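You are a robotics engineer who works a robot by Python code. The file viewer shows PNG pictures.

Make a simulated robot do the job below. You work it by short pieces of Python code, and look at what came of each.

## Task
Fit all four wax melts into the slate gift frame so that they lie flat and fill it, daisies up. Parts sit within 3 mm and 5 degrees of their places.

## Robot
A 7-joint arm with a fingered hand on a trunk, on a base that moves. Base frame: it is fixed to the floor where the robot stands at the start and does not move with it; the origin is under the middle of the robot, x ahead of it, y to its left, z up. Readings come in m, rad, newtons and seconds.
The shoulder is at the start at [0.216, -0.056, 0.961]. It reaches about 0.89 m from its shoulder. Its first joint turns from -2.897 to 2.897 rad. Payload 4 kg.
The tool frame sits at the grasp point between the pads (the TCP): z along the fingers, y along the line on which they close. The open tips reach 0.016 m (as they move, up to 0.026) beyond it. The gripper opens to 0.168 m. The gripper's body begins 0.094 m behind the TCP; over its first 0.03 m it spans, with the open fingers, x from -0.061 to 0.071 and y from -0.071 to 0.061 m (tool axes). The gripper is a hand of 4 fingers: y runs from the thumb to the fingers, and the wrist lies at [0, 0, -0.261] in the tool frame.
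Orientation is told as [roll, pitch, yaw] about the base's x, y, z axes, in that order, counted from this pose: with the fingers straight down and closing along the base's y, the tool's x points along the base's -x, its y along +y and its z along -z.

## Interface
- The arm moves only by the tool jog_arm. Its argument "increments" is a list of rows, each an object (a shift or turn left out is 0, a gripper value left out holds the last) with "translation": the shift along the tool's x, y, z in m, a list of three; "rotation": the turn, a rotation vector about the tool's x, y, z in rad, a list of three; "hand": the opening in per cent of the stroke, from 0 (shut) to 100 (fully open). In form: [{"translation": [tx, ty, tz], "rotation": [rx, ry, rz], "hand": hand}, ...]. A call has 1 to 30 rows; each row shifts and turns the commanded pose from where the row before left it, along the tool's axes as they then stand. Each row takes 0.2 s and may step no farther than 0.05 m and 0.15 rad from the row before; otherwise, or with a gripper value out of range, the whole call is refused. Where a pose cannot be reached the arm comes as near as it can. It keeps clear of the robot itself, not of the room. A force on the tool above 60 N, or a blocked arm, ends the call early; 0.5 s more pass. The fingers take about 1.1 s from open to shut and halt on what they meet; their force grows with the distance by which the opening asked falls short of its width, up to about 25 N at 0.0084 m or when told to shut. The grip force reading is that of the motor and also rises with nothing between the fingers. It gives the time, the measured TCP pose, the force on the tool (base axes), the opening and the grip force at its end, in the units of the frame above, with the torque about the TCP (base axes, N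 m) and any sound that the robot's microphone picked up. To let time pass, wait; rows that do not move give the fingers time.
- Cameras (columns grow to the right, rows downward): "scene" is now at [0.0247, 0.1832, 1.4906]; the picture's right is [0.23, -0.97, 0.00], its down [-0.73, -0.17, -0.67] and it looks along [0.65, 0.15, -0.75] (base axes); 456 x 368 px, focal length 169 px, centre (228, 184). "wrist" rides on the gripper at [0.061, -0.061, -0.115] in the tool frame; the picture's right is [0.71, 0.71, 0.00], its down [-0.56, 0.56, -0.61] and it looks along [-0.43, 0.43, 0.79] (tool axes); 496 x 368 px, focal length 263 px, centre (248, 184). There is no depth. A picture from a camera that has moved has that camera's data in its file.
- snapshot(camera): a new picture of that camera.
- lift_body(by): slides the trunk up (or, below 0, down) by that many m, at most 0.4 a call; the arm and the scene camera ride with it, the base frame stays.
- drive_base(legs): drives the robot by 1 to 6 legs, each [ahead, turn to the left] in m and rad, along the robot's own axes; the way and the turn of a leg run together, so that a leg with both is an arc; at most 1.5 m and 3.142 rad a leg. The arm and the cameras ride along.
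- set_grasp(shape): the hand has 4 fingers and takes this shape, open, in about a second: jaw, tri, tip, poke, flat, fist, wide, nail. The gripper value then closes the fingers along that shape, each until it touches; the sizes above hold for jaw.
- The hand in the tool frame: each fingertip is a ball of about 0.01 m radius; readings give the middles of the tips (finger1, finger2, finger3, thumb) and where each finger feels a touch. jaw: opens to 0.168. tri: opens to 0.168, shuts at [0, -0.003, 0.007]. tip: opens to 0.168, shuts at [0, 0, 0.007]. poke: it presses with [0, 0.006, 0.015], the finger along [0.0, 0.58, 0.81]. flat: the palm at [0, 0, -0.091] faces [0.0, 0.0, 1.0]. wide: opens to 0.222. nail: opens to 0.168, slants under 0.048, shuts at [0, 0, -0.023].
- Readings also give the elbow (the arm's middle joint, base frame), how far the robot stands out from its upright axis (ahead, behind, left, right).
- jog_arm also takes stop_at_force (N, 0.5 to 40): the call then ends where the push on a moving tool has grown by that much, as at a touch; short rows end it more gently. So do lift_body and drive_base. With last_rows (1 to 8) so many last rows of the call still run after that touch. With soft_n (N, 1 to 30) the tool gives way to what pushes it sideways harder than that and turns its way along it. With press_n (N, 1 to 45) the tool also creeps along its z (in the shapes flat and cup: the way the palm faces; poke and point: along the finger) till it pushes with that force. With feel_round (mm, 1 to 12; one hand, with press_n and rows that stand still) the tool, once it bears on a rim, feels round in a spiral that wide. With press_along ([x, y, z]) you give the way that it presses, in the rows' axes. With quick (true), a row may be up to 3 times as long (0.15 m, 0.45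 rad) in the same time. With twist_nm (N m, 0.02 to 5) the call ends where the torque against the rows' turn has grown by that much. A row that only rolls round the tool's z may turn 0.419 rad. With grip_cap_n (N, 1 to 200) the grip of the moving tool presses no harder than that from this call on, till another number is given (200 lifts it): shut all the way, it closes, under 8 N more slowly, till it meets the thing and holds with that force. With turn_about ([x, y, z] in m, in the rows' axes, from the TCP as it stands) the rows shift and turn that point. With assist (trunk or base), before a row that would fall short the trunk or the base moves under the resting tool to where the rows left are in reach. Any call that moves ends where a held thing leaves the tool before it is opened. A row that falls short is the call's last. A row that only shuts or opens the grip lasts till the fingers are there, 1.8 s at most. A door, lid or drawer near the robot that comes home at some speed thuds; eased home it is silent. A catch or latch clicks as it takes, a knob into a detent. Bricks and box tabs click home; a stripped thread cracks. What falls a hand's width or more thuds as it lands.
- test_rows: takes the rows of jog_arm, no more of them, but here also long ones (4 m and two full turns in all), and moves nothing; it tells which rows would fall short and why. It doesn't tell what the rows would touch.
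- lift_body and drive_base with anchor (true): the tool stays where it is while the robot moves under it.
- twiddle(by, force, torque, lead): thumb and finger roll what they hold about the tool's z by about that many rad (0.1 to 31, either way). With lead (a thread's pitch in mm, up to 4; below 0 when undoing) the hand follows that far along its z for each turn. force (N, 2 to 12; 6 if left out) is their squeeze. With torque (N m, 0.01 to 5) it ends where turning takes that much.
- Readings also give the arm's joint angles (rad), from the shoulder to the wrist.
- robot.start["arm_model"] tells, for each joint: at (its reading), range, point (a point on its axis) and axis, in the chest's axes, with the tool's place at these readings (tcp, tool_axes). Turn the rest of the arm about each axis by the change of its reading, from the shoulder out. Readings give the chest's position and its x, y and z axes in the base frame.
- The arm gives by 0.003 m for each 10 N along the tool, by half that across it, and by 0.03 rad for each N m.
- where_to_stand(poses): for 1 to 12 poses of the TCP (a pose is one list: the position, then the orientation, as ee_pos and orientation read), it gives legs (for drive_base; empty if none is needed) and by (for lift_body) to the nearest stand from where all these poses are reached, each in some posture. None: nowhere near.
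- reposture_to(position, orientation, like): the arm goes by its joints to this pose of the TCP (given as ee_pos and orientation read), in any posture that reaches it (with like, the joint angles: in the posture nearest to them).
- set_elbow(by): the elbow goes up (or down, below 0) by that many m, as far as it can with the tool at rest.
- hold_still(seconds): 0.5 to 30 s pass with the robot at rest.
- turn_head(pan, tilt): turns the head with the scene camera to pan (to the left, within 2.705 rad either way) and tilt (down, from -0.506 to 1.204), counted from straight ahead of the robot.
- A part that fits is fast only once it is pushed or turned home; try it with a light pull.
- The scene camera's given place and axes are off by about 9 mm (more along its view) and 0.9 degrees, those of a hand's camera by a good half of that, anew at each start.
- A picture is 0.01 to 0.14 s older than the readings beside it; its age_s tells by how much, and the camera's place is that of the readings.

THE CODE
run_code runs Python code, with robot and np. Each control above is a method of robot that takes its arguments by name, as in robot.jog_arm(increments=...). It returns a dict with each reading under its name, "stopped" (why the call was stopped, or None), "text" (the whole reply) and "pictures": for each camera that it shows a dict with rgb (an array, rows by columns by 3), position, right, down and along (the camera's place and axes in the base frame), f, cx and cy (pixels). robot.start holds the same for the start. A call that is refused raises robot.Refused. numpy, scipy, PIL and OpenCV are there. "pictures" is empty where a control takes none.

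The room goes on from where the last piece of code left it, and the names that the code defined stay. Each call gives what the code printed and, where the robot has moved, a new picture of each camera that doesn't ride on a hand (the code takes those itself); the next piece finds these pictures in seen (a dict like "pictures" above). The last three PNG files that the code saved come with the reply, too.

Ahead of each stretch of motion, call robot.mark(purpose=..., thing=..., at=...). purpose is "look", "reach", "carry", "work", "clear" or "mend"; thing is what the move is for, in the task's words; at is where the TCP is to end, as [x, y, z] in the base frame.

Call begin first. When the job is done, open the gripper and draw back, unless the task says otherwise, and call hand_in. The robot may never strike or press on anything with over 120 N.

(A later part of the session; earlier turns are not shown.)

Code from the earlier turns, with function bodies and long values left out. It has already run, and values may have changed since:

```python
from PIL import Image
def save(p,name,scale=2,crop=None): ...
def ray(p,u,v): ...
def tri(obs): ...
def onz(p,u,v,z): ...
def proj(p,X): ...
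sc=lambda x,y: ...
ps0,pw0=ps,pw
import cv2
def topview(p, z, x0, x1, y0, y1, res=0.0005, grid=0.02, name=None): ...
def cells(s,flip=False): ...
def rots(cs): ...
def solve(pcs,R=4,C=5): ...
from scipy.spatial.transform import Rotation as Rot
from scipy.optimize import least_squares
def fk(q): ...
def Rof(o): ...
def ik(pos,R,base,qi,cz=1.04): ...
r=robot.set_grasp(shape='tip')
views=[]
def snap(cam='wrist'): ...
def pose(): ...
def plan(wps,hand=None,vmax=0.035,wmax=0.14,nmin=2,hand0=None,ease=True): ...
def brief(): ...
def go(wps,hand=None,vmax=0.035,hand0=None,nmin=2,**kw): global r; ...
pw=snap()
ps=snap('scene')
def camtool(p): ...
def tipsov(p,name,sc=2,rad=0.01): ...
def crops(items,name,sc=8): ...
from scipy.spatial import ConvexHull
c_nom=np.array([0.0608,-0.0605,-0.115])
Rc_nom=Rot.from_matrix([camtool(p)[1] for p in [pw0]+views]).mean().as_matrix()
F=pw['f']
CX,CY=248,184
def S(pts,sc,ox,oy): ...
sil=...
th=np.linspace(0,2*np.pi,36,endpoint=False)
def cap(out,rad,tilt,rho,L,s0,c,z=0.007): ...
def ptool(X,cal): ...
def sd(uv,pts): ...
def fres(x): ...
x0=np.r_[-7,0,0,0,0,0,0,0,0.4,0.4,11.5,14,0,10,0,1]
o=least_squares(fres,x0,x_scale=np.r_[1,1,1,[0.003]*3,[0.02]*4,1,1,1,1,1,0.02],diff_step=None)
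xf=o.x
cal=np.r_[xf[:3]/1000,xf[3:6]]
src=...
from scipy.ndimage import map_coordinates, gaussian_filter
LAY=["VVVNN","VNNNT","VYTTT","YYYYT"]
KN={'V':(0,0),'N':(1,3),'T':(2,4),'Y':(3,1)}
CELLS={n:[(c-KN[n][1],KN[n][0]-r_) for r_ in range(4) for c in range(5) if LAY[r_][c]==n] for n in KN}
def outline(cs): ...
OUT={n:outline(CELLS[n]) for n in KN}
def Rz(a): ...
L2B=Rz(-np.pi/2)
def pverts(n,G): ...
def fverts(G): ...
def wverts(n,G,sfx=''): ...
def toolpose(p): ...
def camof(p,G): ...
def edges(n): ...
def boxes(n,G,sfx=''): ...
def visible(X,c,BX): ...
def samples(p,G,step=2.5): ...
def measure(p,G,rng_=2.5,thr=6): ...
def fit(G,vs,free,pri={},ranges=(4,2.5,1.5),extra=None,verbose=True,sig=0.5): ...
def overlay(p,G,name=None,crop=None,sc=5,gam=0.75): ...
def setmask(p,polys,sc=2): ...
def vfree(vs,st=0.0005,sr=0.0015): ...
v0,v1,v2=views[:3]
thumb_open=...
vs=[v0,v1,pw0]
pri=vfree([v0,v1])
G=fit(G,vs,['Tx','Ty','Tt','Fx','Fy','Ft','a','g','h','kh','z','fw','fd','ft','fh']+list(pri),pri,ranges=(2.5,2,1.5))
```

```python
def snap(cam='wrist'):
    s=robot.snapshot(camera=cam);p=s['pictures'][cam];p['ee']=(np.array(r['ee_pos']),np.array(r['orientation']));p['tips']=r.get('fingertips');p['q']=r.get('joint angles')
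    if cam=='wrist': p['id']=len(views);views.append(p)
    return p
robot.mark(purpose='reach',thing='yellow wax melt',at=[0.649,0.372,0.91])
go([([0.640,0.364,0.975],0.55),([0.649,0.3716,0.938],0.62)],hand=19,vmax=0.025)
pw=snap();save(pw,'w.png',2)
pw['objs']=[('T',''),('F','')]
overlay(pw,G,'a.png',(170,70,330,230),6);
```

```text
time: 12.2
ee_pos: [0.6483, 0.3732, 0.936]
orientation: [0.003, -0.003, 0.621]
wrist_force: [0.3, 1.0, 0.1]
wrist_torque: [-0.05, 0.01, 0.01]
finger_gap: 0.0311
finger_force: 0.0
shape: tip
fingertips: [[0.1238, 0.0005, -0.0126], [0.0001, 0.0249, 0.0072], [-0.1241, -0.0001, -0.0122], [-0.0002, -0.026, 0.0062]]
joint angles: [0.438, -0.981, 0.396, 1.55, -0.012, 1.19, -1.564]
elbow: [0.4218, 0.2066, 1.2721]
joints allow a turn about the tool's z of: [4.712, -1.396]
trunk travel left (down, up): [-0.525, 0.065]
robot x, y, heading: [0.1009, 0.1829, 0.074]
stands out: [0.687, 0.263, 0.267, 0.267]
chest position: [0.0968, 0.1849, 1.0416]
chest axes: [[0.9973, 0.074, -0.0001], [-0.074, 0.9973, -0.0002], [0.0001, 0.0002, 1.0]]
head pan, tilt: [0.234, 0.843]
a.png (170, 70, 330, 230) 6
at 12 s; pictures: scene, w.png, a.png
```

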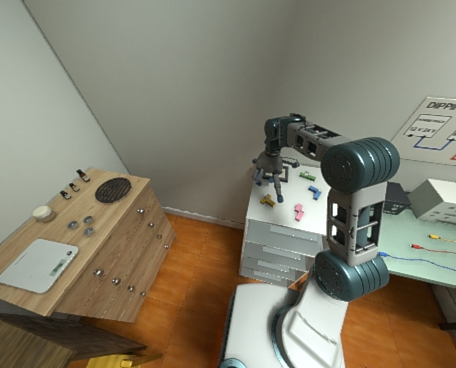

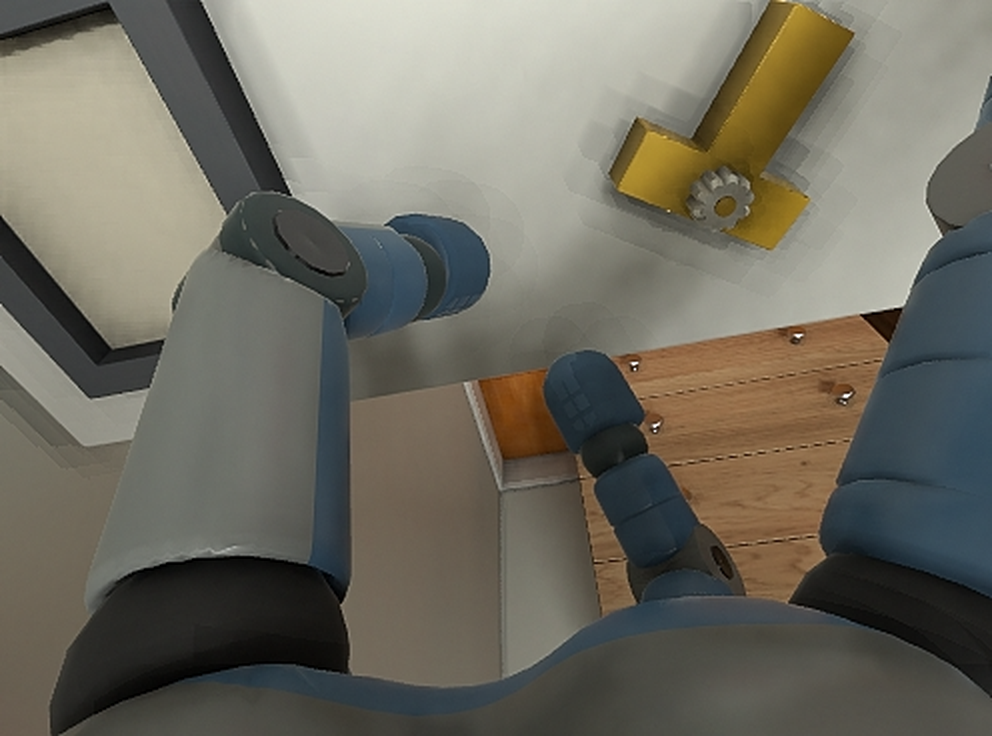

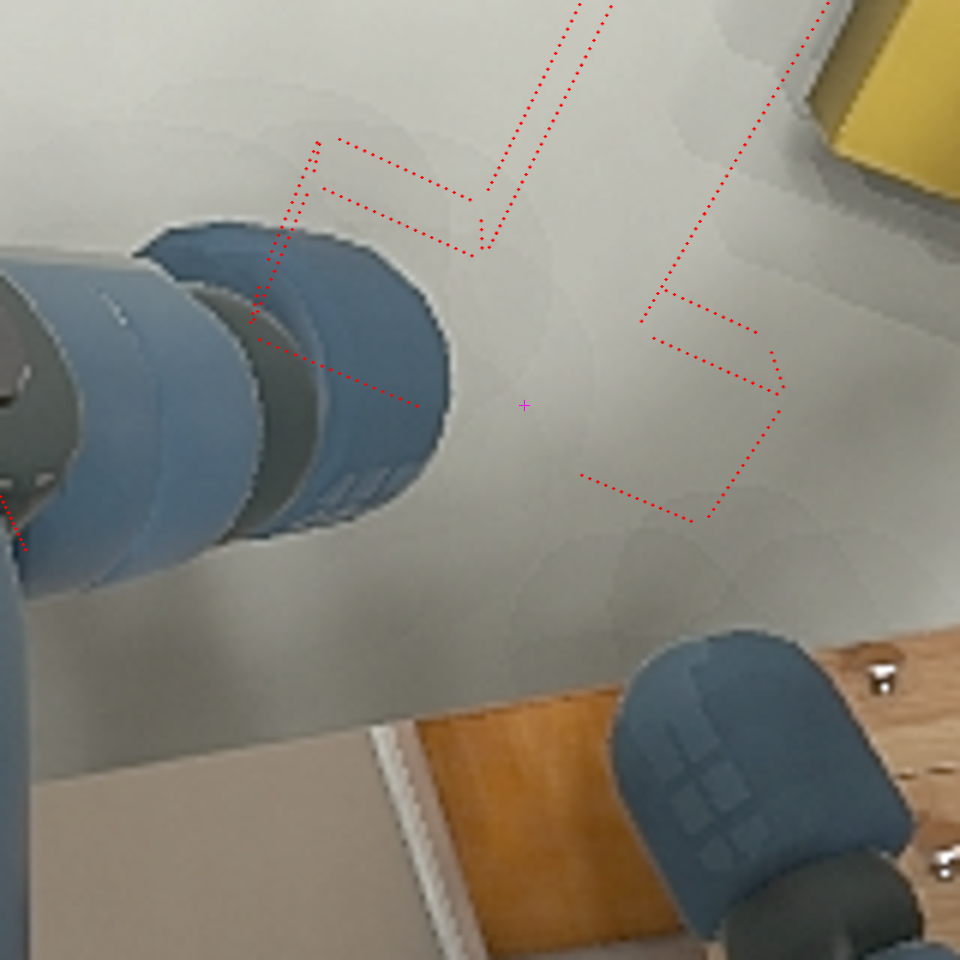

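```python
ps_old=ps
pw=snap();ps=snap('scene');pw['objs']=[('T',''),('F','')]
overlay(pw,G,'a.png',(0,0,496,368),2)
crops([(ps_old,(240,140,340,235)),(ps,(240,140,340,235))],'b.png',7)
print(ps_old['position'],ps['position'],ps_old['along'],ps['along'],pw['position'],pw['age_s'])
print(r.keys())
```

```text
a.png (0, 0, 496, 368) 2
[0.1071 0.3692 1.4906] [0.1072 0.3695 1.4905] [ 0.6341  0.2014 -0.7466] [ 0.6341  0.2013 -0.7466] [0.6343 0.2878 1.0498] 0.021
dict_keys(['stopped', 'text', 'time', 'ee_pos', 'orientation', 'wrist_force', 'wrist_torque', 'finger_gap', 'finger_force', 'shape', 'fingertips', 'joint angles', 'elbow', "joints allow a turn about the tool's z of", 'trunk travel left (down, up)', 'robot x, y, heading', 'stands out', 'chest position', 'chest axes', 'head pan, tilt', 'pictures'])
at 12 s; pictures: a.png, b.png
```

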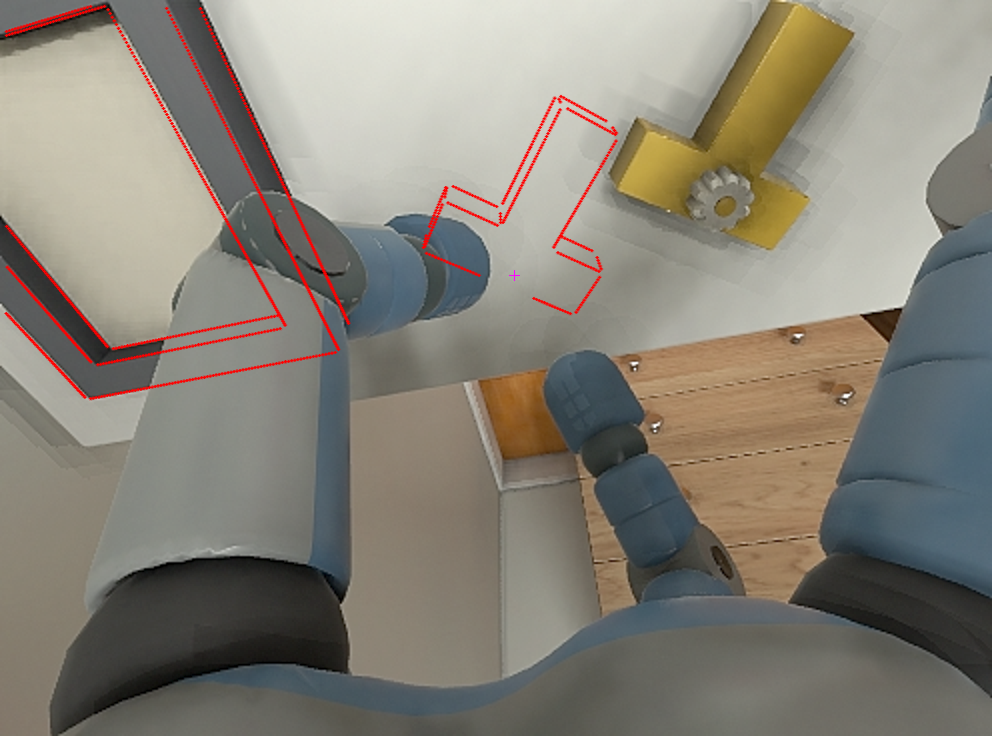

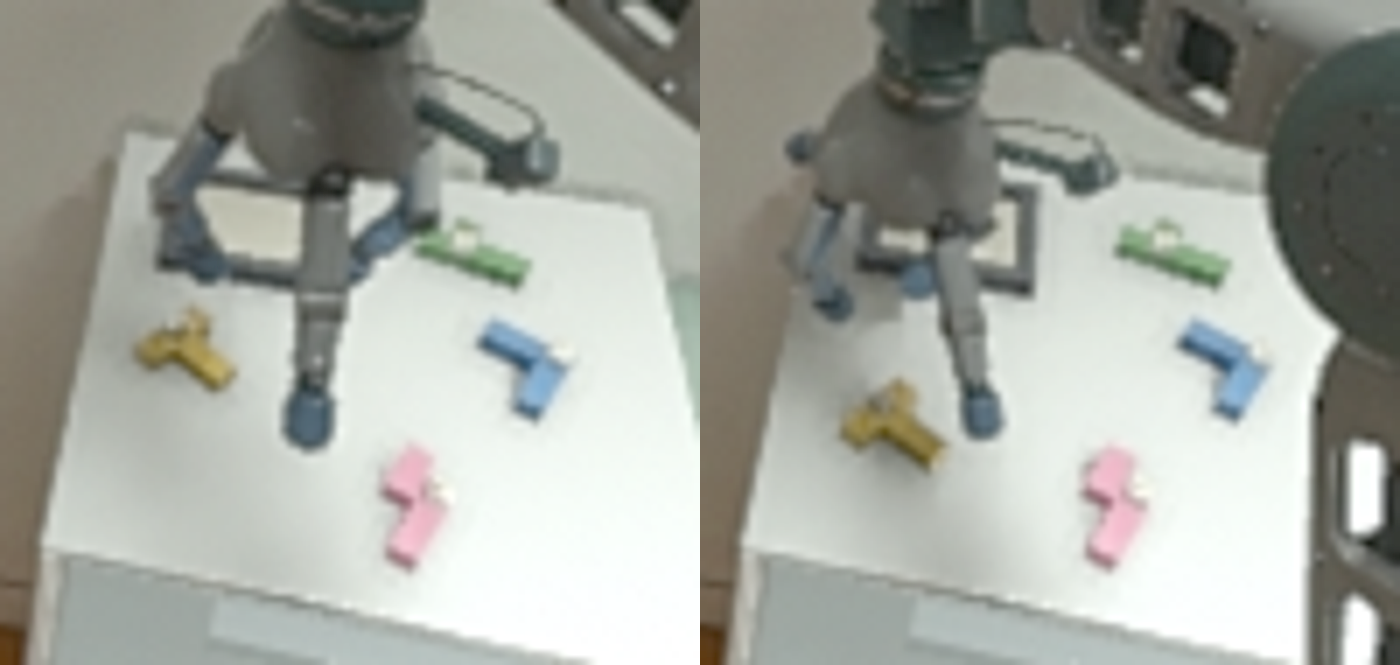

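```python
v3=pw
hand19=[[(0,736),(85,600),(172,300),(190,262),(222,225),(250,190),(285,192),(330,222),(385,222),(410,210),(460,215),(490,255),(485,300),(440,320),(350,342),(352,600),(345,736)],
        [(542,385),(560,352),(600,348),(648,420),(700,520),(745,570),(748,600),(628,600),(595,490)],[(992,60),(925,180),(935,235),(880,350),(820,520),(825,560),(790,600),(992,690)],[(345,660),(560,655),(640,600),(800,600),(992,680),(992,736),(345,736)]]
setmask(v3,hand19)
# keep the old pose of T as a separate object 'T0'
for k in 'xyt':G['T0'+k]=G['T'+k]
for p in (v0,v1,v2,pw0):
    p['objs']=[('T','0'),('F','')];p['pts']=[('T','0',*a[2:]) for a in p.get('pts',[])]
d=onz(camof(v3,G),726/2,206/2,G['z']+G['h']+G['kh']);print(d)
G['Tx'],G['Ty']=d[:2]
v3['pts']=[('T','',-1,726/2,206/2)]
G=fit(G,[v3],['Tx','Ty','Tt'],ranges=(5,3))
vs=[v0,v1,pw0,v3]
pri=vfree([v0,v1,v3]);pri.update(vfree([pw0],0.003,0.004));pri.update({'c3':(0,.005),'c4':(cal[4],.005),'c5':(0,.005),'ff':(.003,.003),'c0':(cal[0],.002),'c1':(cal[1],.002),'c2':(cal[2],.002)})
DIM=['a','g','h','kh','z','fw','fd','ft','fh']
G=fit(G,vs,['T0x','T0y','T0t','Tx','Ty','Tt','Fx','Fy','Ft']+DIM+list(pri),pri,ranges=(2.5,2,1.5))
overlay(v3,G,'a.png',(290,0,440,140),7);overlay(v3,G,'b.png',(0,0,160,220),5);save(v3,'c.png',14,(330,70,395,130))
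```

```text
[0.5862 0.3595 0.9007]
Tx=586.65(0.04) Ty=359.35(0.03) Tt=2623.67(1.37)
rms px [(4, 504, 0.53)]
T0x=648.15(1.43) T0y=370.45(1.47) T0t=2538.16(5.53) Tx=586.69(1.42) Ty=357.93(1.44) Tt=2624.89(4.40) Fx=770.84(1.74) Fy=335.78(1.64) Ft=60.12(4.66) a=18.98(0.10) g=0.37(0.04) h=15.00(0.16) kh=9.03(0.31) z=877.13(2.28) fw=95.78(0.57) fd=76.86(0.51) ft=13.76(0.10) fh=17.40(0.15) c3=2.90(2.11) c4=6.56(2.62) c5=-2.19(3.57) ff=7.35(0.16) c0=-7.82(1.52) c1=2.87(1.73) c2=5.39(1.84)
rms px [(0, 143, 0.2), (1, 161, 0.12), (99, 160, 0.13), (4, 481, 0.14)]
a.png (290, 0, 440, 140) 7
b.png (0, 0, 160, 220) 5
at 12 s; pictures: a.png, b.png, c.png
```

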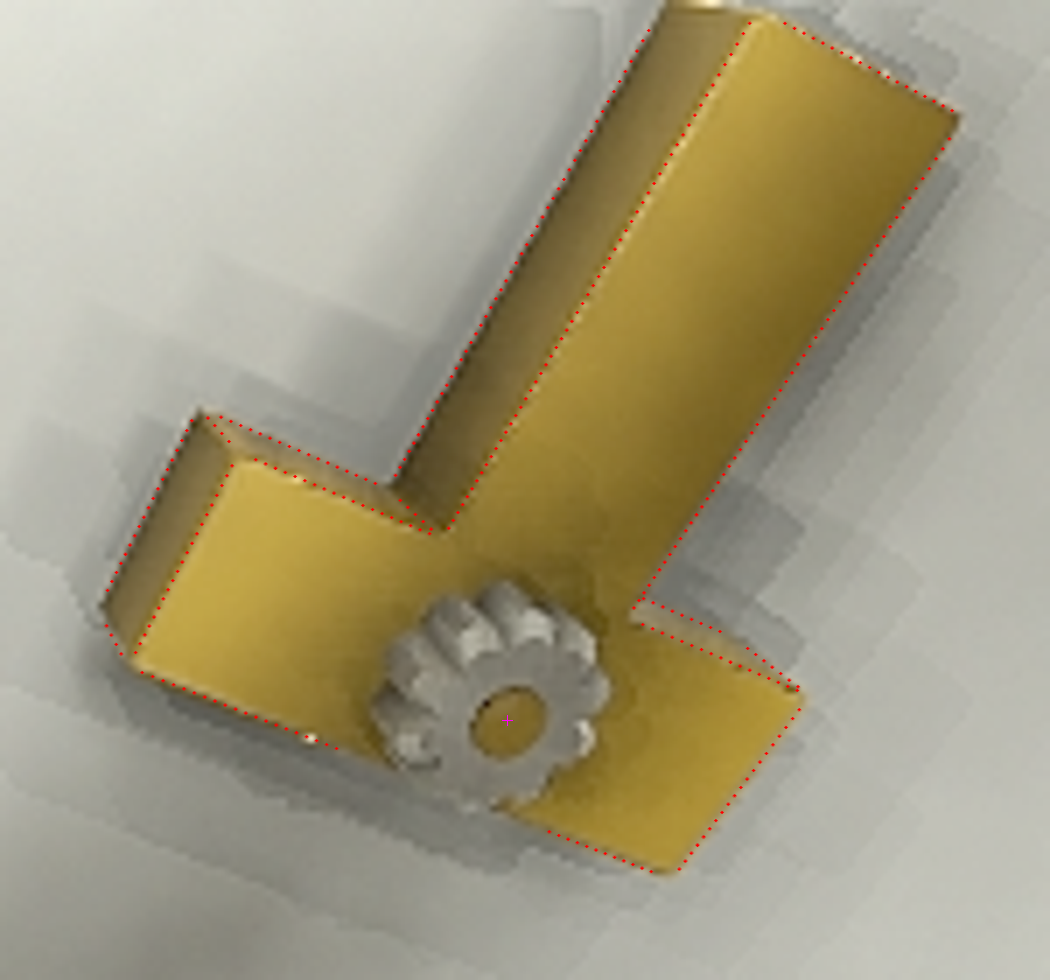

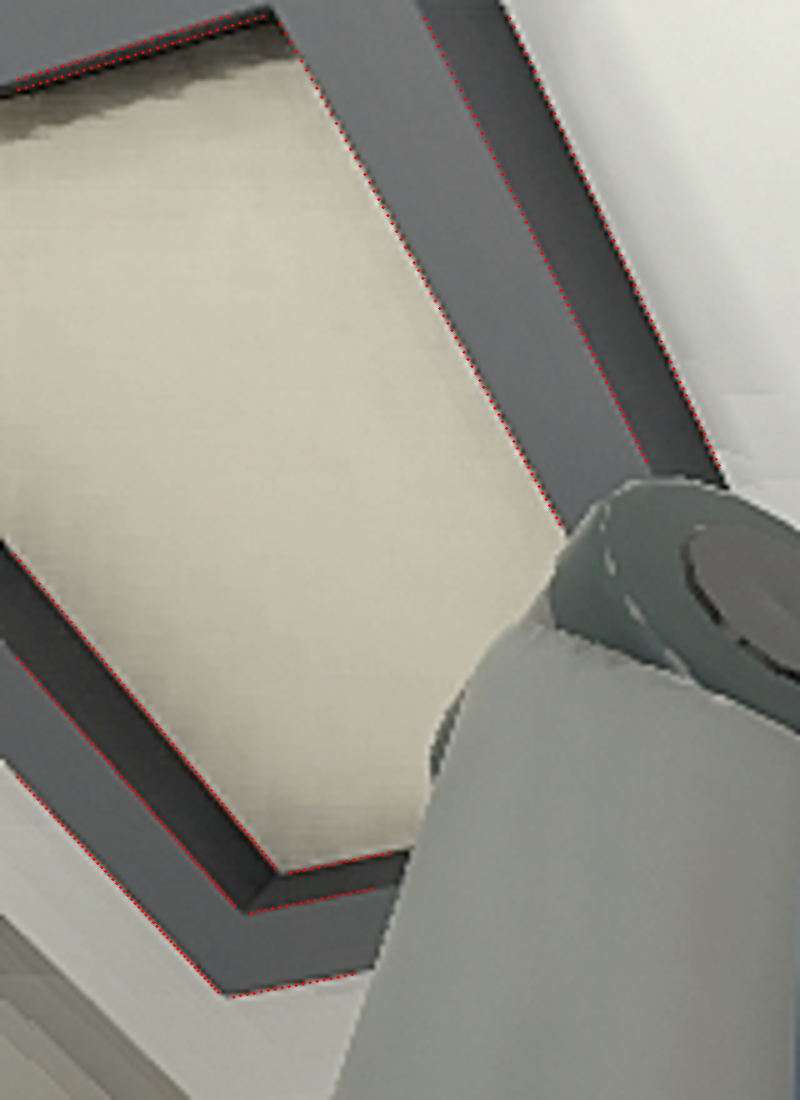

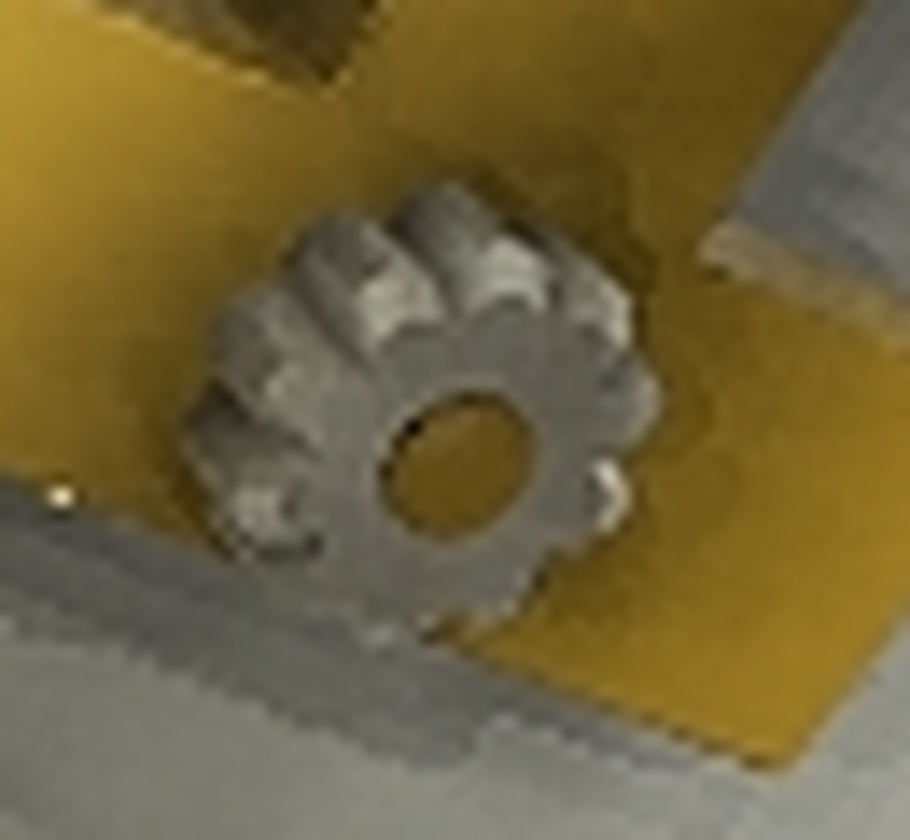

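```python
robot.mark(purpose='reach',thing='yellow wax melt',at=[0.587,0.358,0.91])
go([([0.60,0.361,0.934],0.62),([G['Tx'],G['Ty'],0.921],0.62)],hand=15,vmax=0.018)
pw=snap();pw['objs']=[('T',''),('F','')];setmask(pw,hand19);save(pw,'w.png',2)
overlay(pw,G,'a.png',(180,40,340,230),6);
```

```text
time: 13.6
ee_pos: [0.5842, 0.3561, 0.9219]
orientation: [-0.006, -0.005, 0.62]
wrist_force: [-0.8, -0.5, -0.6]
wrist_torque: [0.0, 0.02, -0.01]
finger_gap: 0.0257
finger_force: 0.1
shape: tip
fingertips: [[0.1238, 0.0005, -0.0126], [-0.0005, 0.0226, 0.0061], [-0.1246, -0.0001, -0.0135], [0.0004, -0.022, 0.0074]]
joint angles: [0.513, -1.15, 0.237, 1.831, 0.01, 1.072, -1.489]
elbow: [0.38, 0.1823, 1.2891]
joints allow a turn about the tool's z of: [4.538, -1.396]
trunk travel left (down, up): [-0.525, 0.065]
robot x, y, heading: [0.101, 0.1829, 0.074]
stands out: [0.622, 0.263, 0.267, 0.267]
chest position: [0.0968, 0.1848, 1.0416]
chest axes: [[0.9973, 0.074, 0.0], [-0.074, 0.9973, 0.0], [0.0, 0.0, 1.0]]
head pan, tilt: [0.234, 0.843]
a.png (180, 40, 340, 230) 6
at 14 s; pictures: scene, w.png, a.png
```

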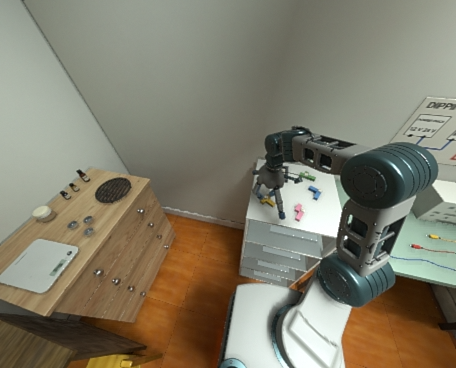

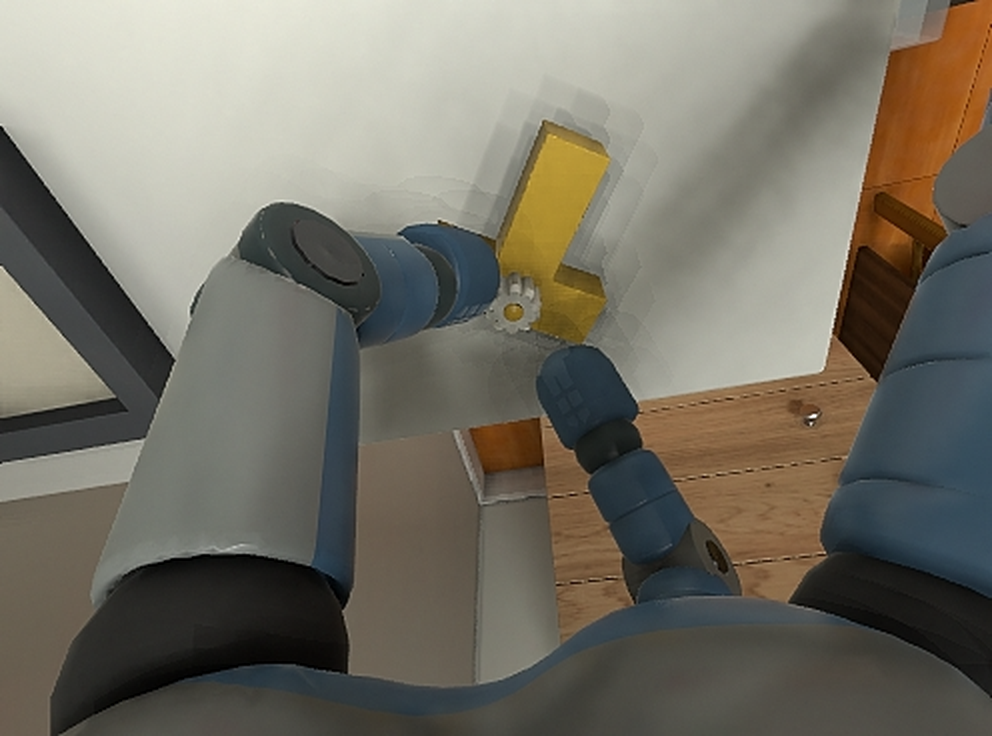

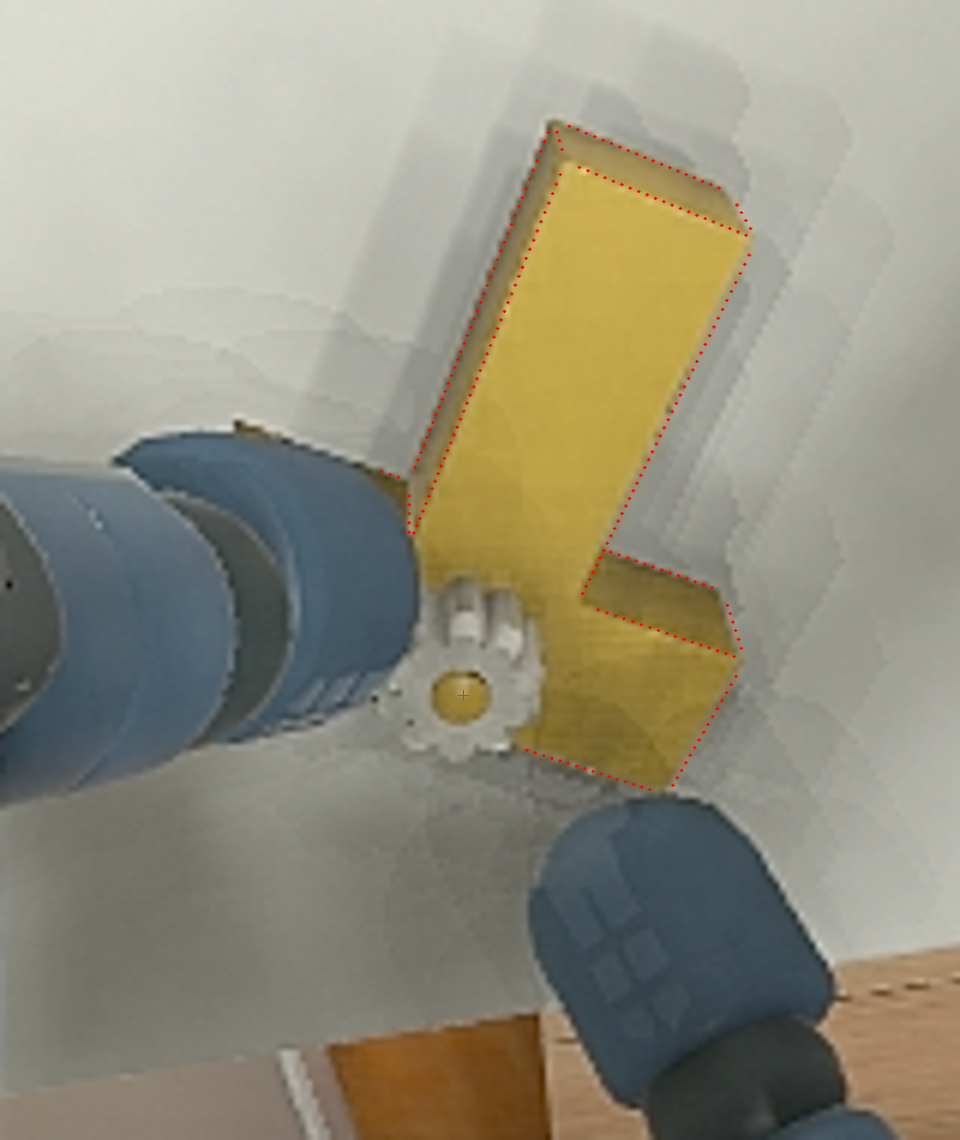

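```python
v4=pw;v4['pts']=[('T','',-1,180+460/6,40+697/6)]
sil2=sil[:4]+[
 ((0,-1),0.0255,2,S([(135,252),(170,230),(220,221),(290,228),(350,242),(400,272),(435,315),(450,370),(447,425),(425,475),(385,510),(320,528),(255,538)],6,170,70)),
 ((0,1),0.0255,2,S([(715,935),(690,918),(650,855),(620,795),(611,740),(625,690),(665,650),(720,632),(770,636),(815,668),(860,735),(912,815),(908,850)],6,170,70)),
 ((0,-1),0.0226,3,S([(115,460),(160,437),(205,430),(280,440),(340,457),(385,492),(412,540),(419,590),(410,645),(380,690),(345,712),(280,732),(225,743)],6,180,40)),
 ((0,1),0.0226,3,S([(640,1105),(612,1090),(570,1025),(540,965),(529,910),(540,865),(580,820),(640,796),(690,798),(735,825),(785,900),(833,980),(830,1012)],6,180,40))]
def fres2(x):
    out=[]
    for k,(o,rad,ti,pts) in enumerate(sil2):
        out.append(sd(ptool(cap(o,rad,x[6+ti],x[10]/1000,x[11]/1000,x[12]/1000,x[13]/1000),np.r_[x[:3]/1000,x[3:6]]),pts)/0.7)
    return np.r_[np.concatenate(out),x[:3]/6,(x[3:6]-[G['c3'],G['c4'],G['c5']])/0.003]
o=least_squares(fres2,xf[:14],x_scale='jac');print(o.x,np.sqrt(np.mean(o.fun**2)));print(np.sqrt(np.diag(np.linalg.inv(o.jac.T@o.jac))))
xf2=o.x
vs=[v0,v1,pw0,v3,v4]
pri.update(vfree([v4]))
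G=fit(G,vs,['T0x','T0y','T0t','Tx','Ty','Tt','Fx','Fy','Ft']+DIM+list(pri),pri,ranges=(2,1.5))
def intool(p,G,n,s=''):
    c=camof(p,G);X=np.array([G[n+s+'x'],G[n+s+'y'],G['z']+G['h']+G.get(n+s+'z',0)])
    return c['R'].T@(X-c['e'])
print('knob base in tool',intool(v4,G,'T'),camof(v4,G)['e'])
H=dict(G);H.update({'c%d'%i:xf2[i]/(1000 if i<3 else 1) for i in range(6)})
c=camof(v4,G);Xc=np.stack([c['right'],c['down'],c['along']])@(np.array([G['Tx'],G['Ty'],G['z']+G['h']])-c['position'])
print('by finger cal',c_nom+Rc_nom@xf2[:3]/1000+Rc_nom@Rot.from_rotvec(xf2[3:6]).as_matrix()@Xc)
c=camof(v3,G);print('baseboard',[onz(c,u/2,v/2,0) for u,v in [(478,383),(503,455)]],'unit back',onz(c,84/2,446/2,G['z']))
```

```text
[-7.3234  3.042   5.9169  0.0002  0.0075 -0.0005 -0.3036 -0.256   0.6494
  0.626  11.7945 18.0146 -3.6757 12.1287] 0.9210286605377783
[0.3055 0.2647 0.2653 0.0017 0.002  0.0011 0.0129 0.0142 0.0166 0.0157
 0.0535 0.2295 0.5015 0.6477]
T0x=648.12(1.27) T0y=370.56(1.33) T0t=2538.45(5.36) Tx=586.88(1.27) Ty=357.77(1.27) Tt=2625.33(3.99) Fx=770.91(1.52) Fy=335.93(1.50) Ft=59.74(4.20) a=18.97(0.09) g=0.42(0.03) h=15.17(0.14) kh=9.29(0.27) z=877.37(2.19) fw=95.88(0.49) fd=76.90(0.44) ft=13.77(0.08) fh=17.43(0.10) c3=2.37(1.73) c4=6.58(2.46) c5=-2.73(3.24) ff=7.34(0.11) c0=-7.78(1.36) c1=2.92(1.61) c2=5.41(1.78)
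rms px [(0, 143, 0.2), (1, 161, 0.12), (99, 159, 0.14), (4, 481, 0.15), (5, 364, 0.16)]
knob base in tool [-0.0024  0.      0.0292] [0.5848 0.3564 0.9217]
by finger cal [-0.0024  0.001   0.0293]
baseboard [array([0.8245, 1.1446, 0.    ]), array([0.8015, 1.4243, 0.    ])] unit back [0.8602 0.4389 0.8774]
at 14 s; pictures: none, as the robot has not moved
```

```python
def rel(rows,**kw):
    global r
    r=robot.jog_arm(increments=rows,**kw);print(r['text'])
def row(t=(0,0,0),ro=(0,0,0),hand=None):
    d={'translation':[float(a) for a in t],'rotation':[float(a) for a in ro]}
    if hand is not None:d['hand']=float(hand)
    return d
c=camof(v4,G);tilt=Rot.from_matrix(c['R'].T@Rof([0,0,0.62])).as_rotvec();print(tilt)
rel([row((-0.0024,0.0005,0.004),tilt*[1,1,0]),row((0,0,0.004))]+[row((0,0,0.0012))]*8,stop_at_force=2.5)
pw=snap();pw['objs']=[('T',''),('F','')];setmask(pw,hand19)
overlay(pw,G,'a.png',(180,40,340,230),6);
```

```text
[-0.005   0.0027  0.0004]
time: 15.2
ee_pos: [0.5874, 0.3588, 0.9131]
orientation: [-0.002, 0.006, 0.62]
wrist_force: [0.1, -0.8, 1.2]
wrist_torque: [-0.02, -0.02, 0.01]
finger_gap: 0.025
finger_force: 0.0
shape: tip
fingertips: [[0.1238, 0.0005, -0.0126], [-0.0005, 0.0218, 0.0077], [-0.1246, -0.0001, -0.0135], [0.0004, -0.022, 0.0074]]
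touch: [-, -, -, [-0.0024, -0.023, 0.0182]]
joint angles: [0.506, -1.138, 0.264, 1.824, 0.003, 1.059, -1.489]
elbow: [0.3863, 0.1859, 1.2854]
joints allow a turn about the tool's z of: [4.712, -1.396]
trunk travel left (down, up): [-0.525, 0.065]
robot x, y, heading: [0.1009, 0.1829, 0.074]
stands out: [0.625, 0.263, 0.267, 0.267]
chest position: [0.0967, 0.1848, 1.0416]
chest axes: [[0.9973, 0.074, 0.0], [-0.074, 0.9973, 0.0], [0.0, 0.0, 1.0]]
head pan, tilt: [0.234, 0.843]
stopped in row 6: the force on the tool changed by as much as was asked; the commanded pose now lies on the row's line, as far along as the tool got
a.png (180, 40, 340, 230) 6
at 15 s; pictures: scene, a.png
```

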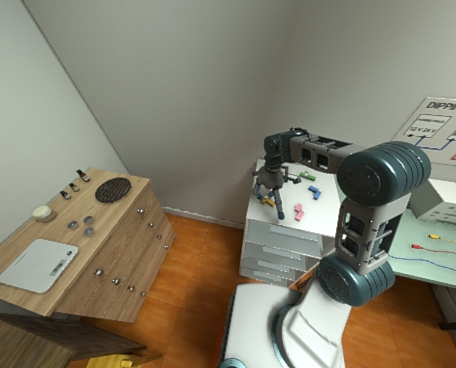

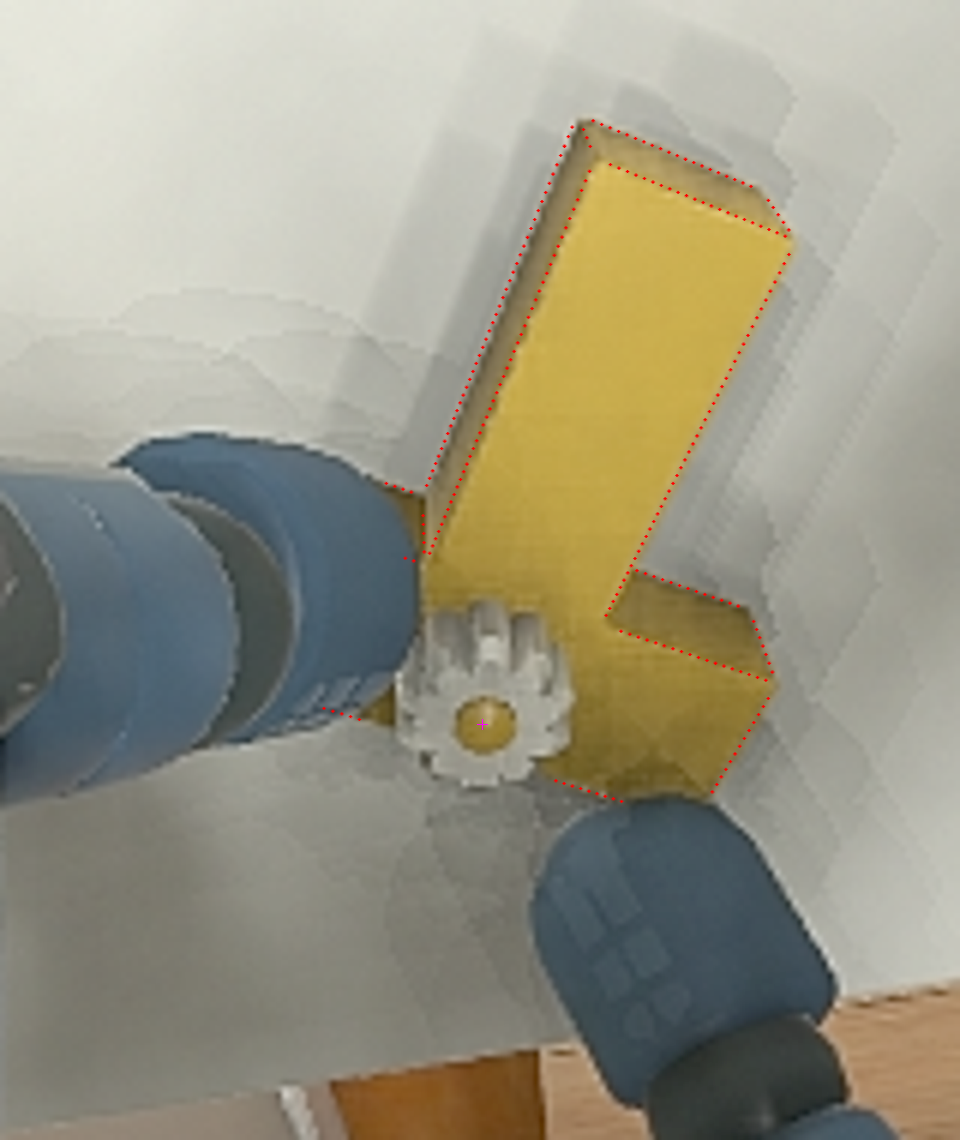

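```python
v5=pw;v5['pts']=[('T','',-1,180+485/6,40+726/6)]
p5=vfree([v5],0.001,0.003)
G=fit(G,[v5],list(p5),p5,ranges=(2.5,1.5))
print(intool(v5,G,'T'),camof(v5,G)['e'],{k:round(G[k]*1000,1) for k in p5})
def fkpose(q,rr):
    p,R,_=fk(np.array(q));A=np.array(rr['chest axes']).T;return A@p+rr['chest position'],A@R
print(fkpose(r['joint angles'],r))
```

```text
rms px [(6, 359, 0.17)]
[0.0004 0.0001 0.021 ] [0.5874 0.3581 0.9136] {'v6_0': np.float64(0.2), 'v6_1': np.float64(-0.3), 'v6_2': np.float64(0.4), 'v6_3': np.float64(-0.2), 'v6_4': np.float64(-1.5), 'v6_5': np.float64(-1.4)}
(array([0.588 , 0.3583, 0.9144]), array([[-0.813 , -0.5823, -0.0031],
       [-0.5823,  0.813 , -0.0045],
       [ 0.0051, -0.0018, -1.    ]]))
at 15 s; pictures: none, as the robot has not moved
```

```python
rel([row(hand=0)],grip_cap_n=12)
pw=snap();pw['objs']=[('T',''),('F','')];setmask(pw,hand19)
overlay(pw,G,'a.png',(180,40,340,230),6);
```

```text
time: 15.9
ee_pos: [0.5879, 0.3584, 0.9144]
orientation: [-0.002, 0.006, 0.62]
wrist_force: [0.3, -1.1, 2.6]
mean force: [0.0, -0.09, 1.32]
wrist_torque: [-0.03, 0.01, 0.0]
finger_gap: 0.0094
finger_force: 3.4
shape: tip
fingertips: [[0.1238, 0.0005, -0.0126], [0.0001, 0.0158, 0.0071], [-0.1246, -0.0001, -0.0135], [0.0002, -0.0148, 0.0077]]
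touch: [-, [0.0016, 0.011, 0.0124], -, [0.0001, -0.0114, 0.013]]
joint angles: [0.506, -1.138, 0.262, 1.824, 0.003, 1.061, -1.491]
elbow: [0.3863, 0.1859, 1.2854]
joints allow a turn about the tool's z of: [4.712, -1.396]
trunk travel left (down, up): [-0.525, 0.065]
robot x, y, heading: [0.101, 0.1829, 0.074]
stands out: [0.625, 0.263, 0.267, 0.267]
chest position: [0.0967, 0.1847, 1.0417]
chest axes: [[0.9973, 0.074, 0.0001], [-0.074, 0.9973, 0.0001], [-0.0001, -0.0001, 1.0]]
head pan, tilt: [0.234, 0.843]
a.png (180, 40, 340, 230) 6
at 16 s; pictures: scene, a.png
```

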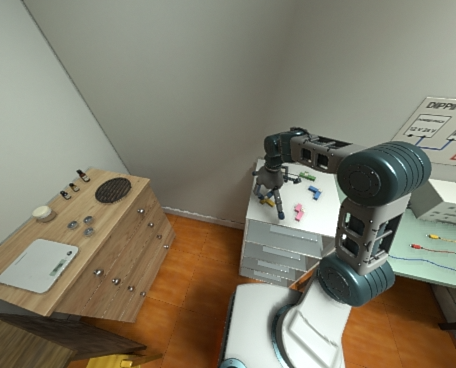

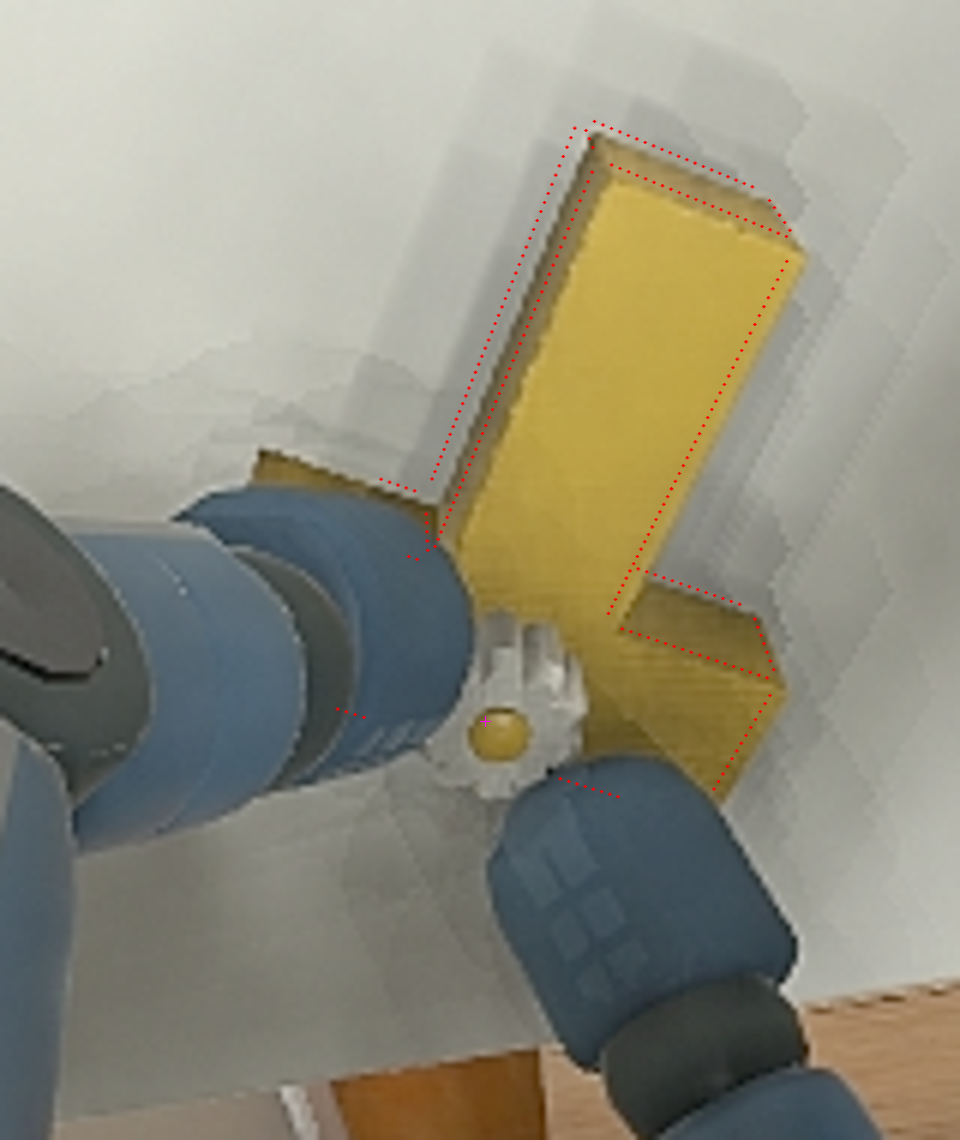

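```python
v6=pw
robot.mark(purpose='carry',thing='yellow wax melt',at=[0.764,0.298,0.921])
rel([row((0,0,-0.003)),row((0,0,-0.005)),row((0,0,-0.006))])
pw=snap();pw['objs']=[('T',''),('F','')];setmask(pw,hand19)
crops([(v6,(200,40,330,200)),(pw,(200,40,330,200))],'a.png',5)
```

```text
time: 17.2
ee_pos: [0.5893, 0.3578, 0.9238]
orientation: [-0.001, 0.006, 0.624]
wrist_force: [0.2, -0.5, 0.7]
wrist_torque: [0.01, -0.05, 0.0]
finger_gap: 0.0
finger_force: 1.0
shape: tip
fingertips: [[0.1227, -0.0009, -0.0109], [0.0009, 0.01, 0.0062], [-0.123, -0.0002, -0.0118], [0.0001, -0.0086, 0.0071]]
joint angles: [0.501, -1.129, 0.248, 1.808, 0.002, 1.093, -1.492]
elbow: [0.385, 0.1862, 1.2845]
joints allow a turn about the tool's z of: [4.712, -1.396]
trunk travel left (down, up): [-0.525, 0.065]
robot x, y, heading: [0.1009, 0.1829, 0.074]
stands out: [0.625, 0.263, 0.267, 0.267]
chest position: [0.0969, 0.1848, 1.0416]
chest axes: [[0.9973, 0.074, -0.0002], [-0.074, 0.9973, -0.0001], [0.0002, 0.0001, 1.0]]
head pan, tilt: [0.234, 0.843]
stopped in row 3: the held thing left the tool; the commanded pose is now the measured one
at 17 s; pictures: scene, a.png
```

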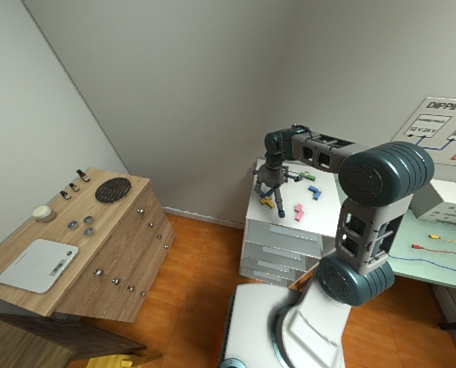

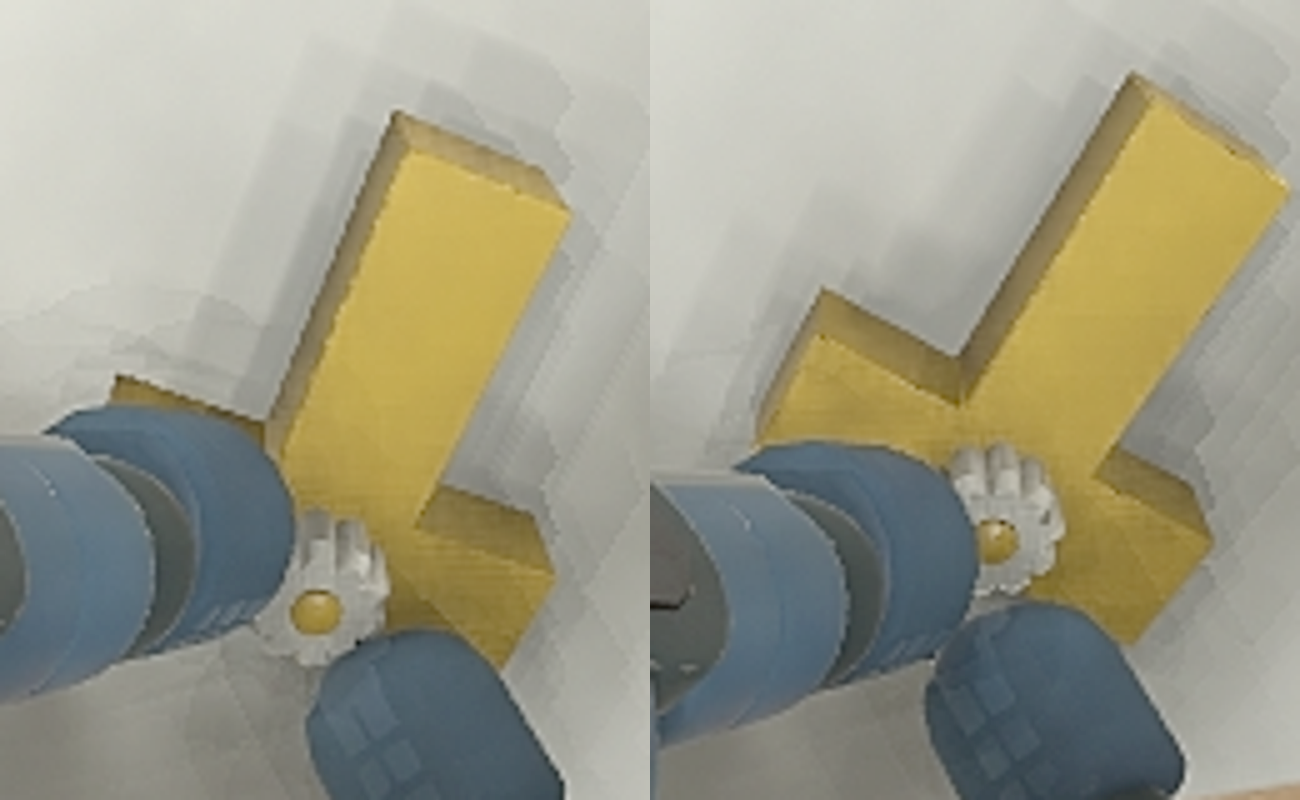

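```python
v7=pw
hand0=[[(0,736),(85,600),(200,300),(262,225),(300,215),(375,265),(432,262),(450,252),(510,258),(535,290),(528,340),(470,360),(375,385),(368,600),(345,736)],
        [(505,360),(525,325),(575,318),(625,390),(700,520),(745,570),(748,600),(610,600),(560,480)],hand19[2],hand19[3]]
setmask(v7,hand0)
for k in 'xyt':G['T1'+k]=G['T'+k]
for p in (v3,v4,v5):
    p['objs']=[('T','1'),('F','')];p['pts']=[('T','1',*a[2:]) for a in p.get('pts',[])]
v7['pts']=[('T','',-1,200+(996-650)/5,40+540/5)]
d=onz(camof(v7,G),*v7['pts'][0][3:],G['z']+G['h']+G['kh']);G['Tx'],G['Ty']=d[:2];G['Tt']-=0.12
G=fit(G,[v7],['Tx','Ty','Tt'],ranges=(6,4,2))
overlay(v7,G,'a.png',(200,40,340,200),5)
robot.mark(purpose='mend',thing='yellow wax melt',at=[G['Tx'],G['Ty'],0.90])
go([([G['Tx'],G['Ty'],0.935],0.62)],nmin=1)
r=robot.set_grasp(shape='nail');print(r['fingertips'])
rel([row(hand=16)])
pw=snap();save(pw,'w.png',2)
```

```text
Tx=582.72(0.04) Ty=355.57(0.04) Tt=2480.40(1.58)
rms px [(8, 425, 0.23)]
a.png (200, 40, 340, 200) 5
time: 17.9
ee_pos: [0.5815, 0.3539, 0.9359]
orientation: [-0.004, 0.006, 0.623]
wrist_force: [-0.7, 0.1, -0.1]
wrist_torque: [-0.01, 0.0, -0.05]
finger_gap: 0.0
finger_force: 11.9
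shape: tip
fingertips: [[0.1148, 0.0005, -0.0059], [0.0002, 0.0066, 0.0063], [-0.1154, 0.0007, -0.0058], [-0.0002, -0.0058, 0.0051]]
joint angles: [0.504, -1.14, 0.208, 1.817, 0.003, 1.121, -1.485]
elbow: [0.3738, 0.1794, 1.2908]
joints allow a turn about the tool's z of: [4.712, -1.571]
trunk travel left (down, up): [-0.525, 0.065]
robot x, y, heading: [0.1009, 0.1829, 0.074]
stands out: [0.611, 0.263, 0.267, 0.267]
chest position: [0.097, 0.1848, 1.0416]
chest axes: [[0.9973, 0.074, -0.0003], [-0.074, 0.9973, -0.0001], [0.0003, 0.0001, 1.0]]
head pan, tilt: [0.234, 0.843]
[[0.124, 0.0005, -0.0121], [0.0002, 0.0878, 0.0094], [-0.1241, 0.0, -0.0127], [0.0006, -0.0886, 0.0089]]
time: 21.5
ee_pos: [0.581, 0.3542, 0.9361]
orientation: [-0.002, 0.008, 0.622]
wrist_force: [-0.2, -0.2, 0.5]
mean force: [0.05, -0.14, 0.05]
wrist_torque: [-0.01, -0.02, -0.03]
finger_gap: 0.0261
finger_force: 0.1
shape: nail
fingertips: [[0.1186, -0.0002, -0.0082], [-0.0002, 0.0204, -0.0273], [-0.1191, 0.0, -0.0072], [0.0, -0.02, -0.0264]]
joint angles: [0.504, -1.14, 0.208, 1.817, 0.002, 1.122, -1.485]
elbow: [0.3738, 0.1794, 1.2908]
joints allow a turn about the tool's z of: [4.712, -1.571]
trunk travel left (down, up): [-0.525, 0.065]
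robot x, y, heading: [0.1009, 0.1829, 0.074]
stands out: [0.614, 0.263, 0.267, 0.267]
chest position: [0.0968, 0.1848, 1.0416]
chest axes: [[0.9973, 0.074, 0.0], [-0.074, 0.9973, -0.0001], [0.0, 0.0001, 1.0]]
head pan, tilt: [0.234, 0.843]
at 22 s; pictures: scene, a.png, w.png
```

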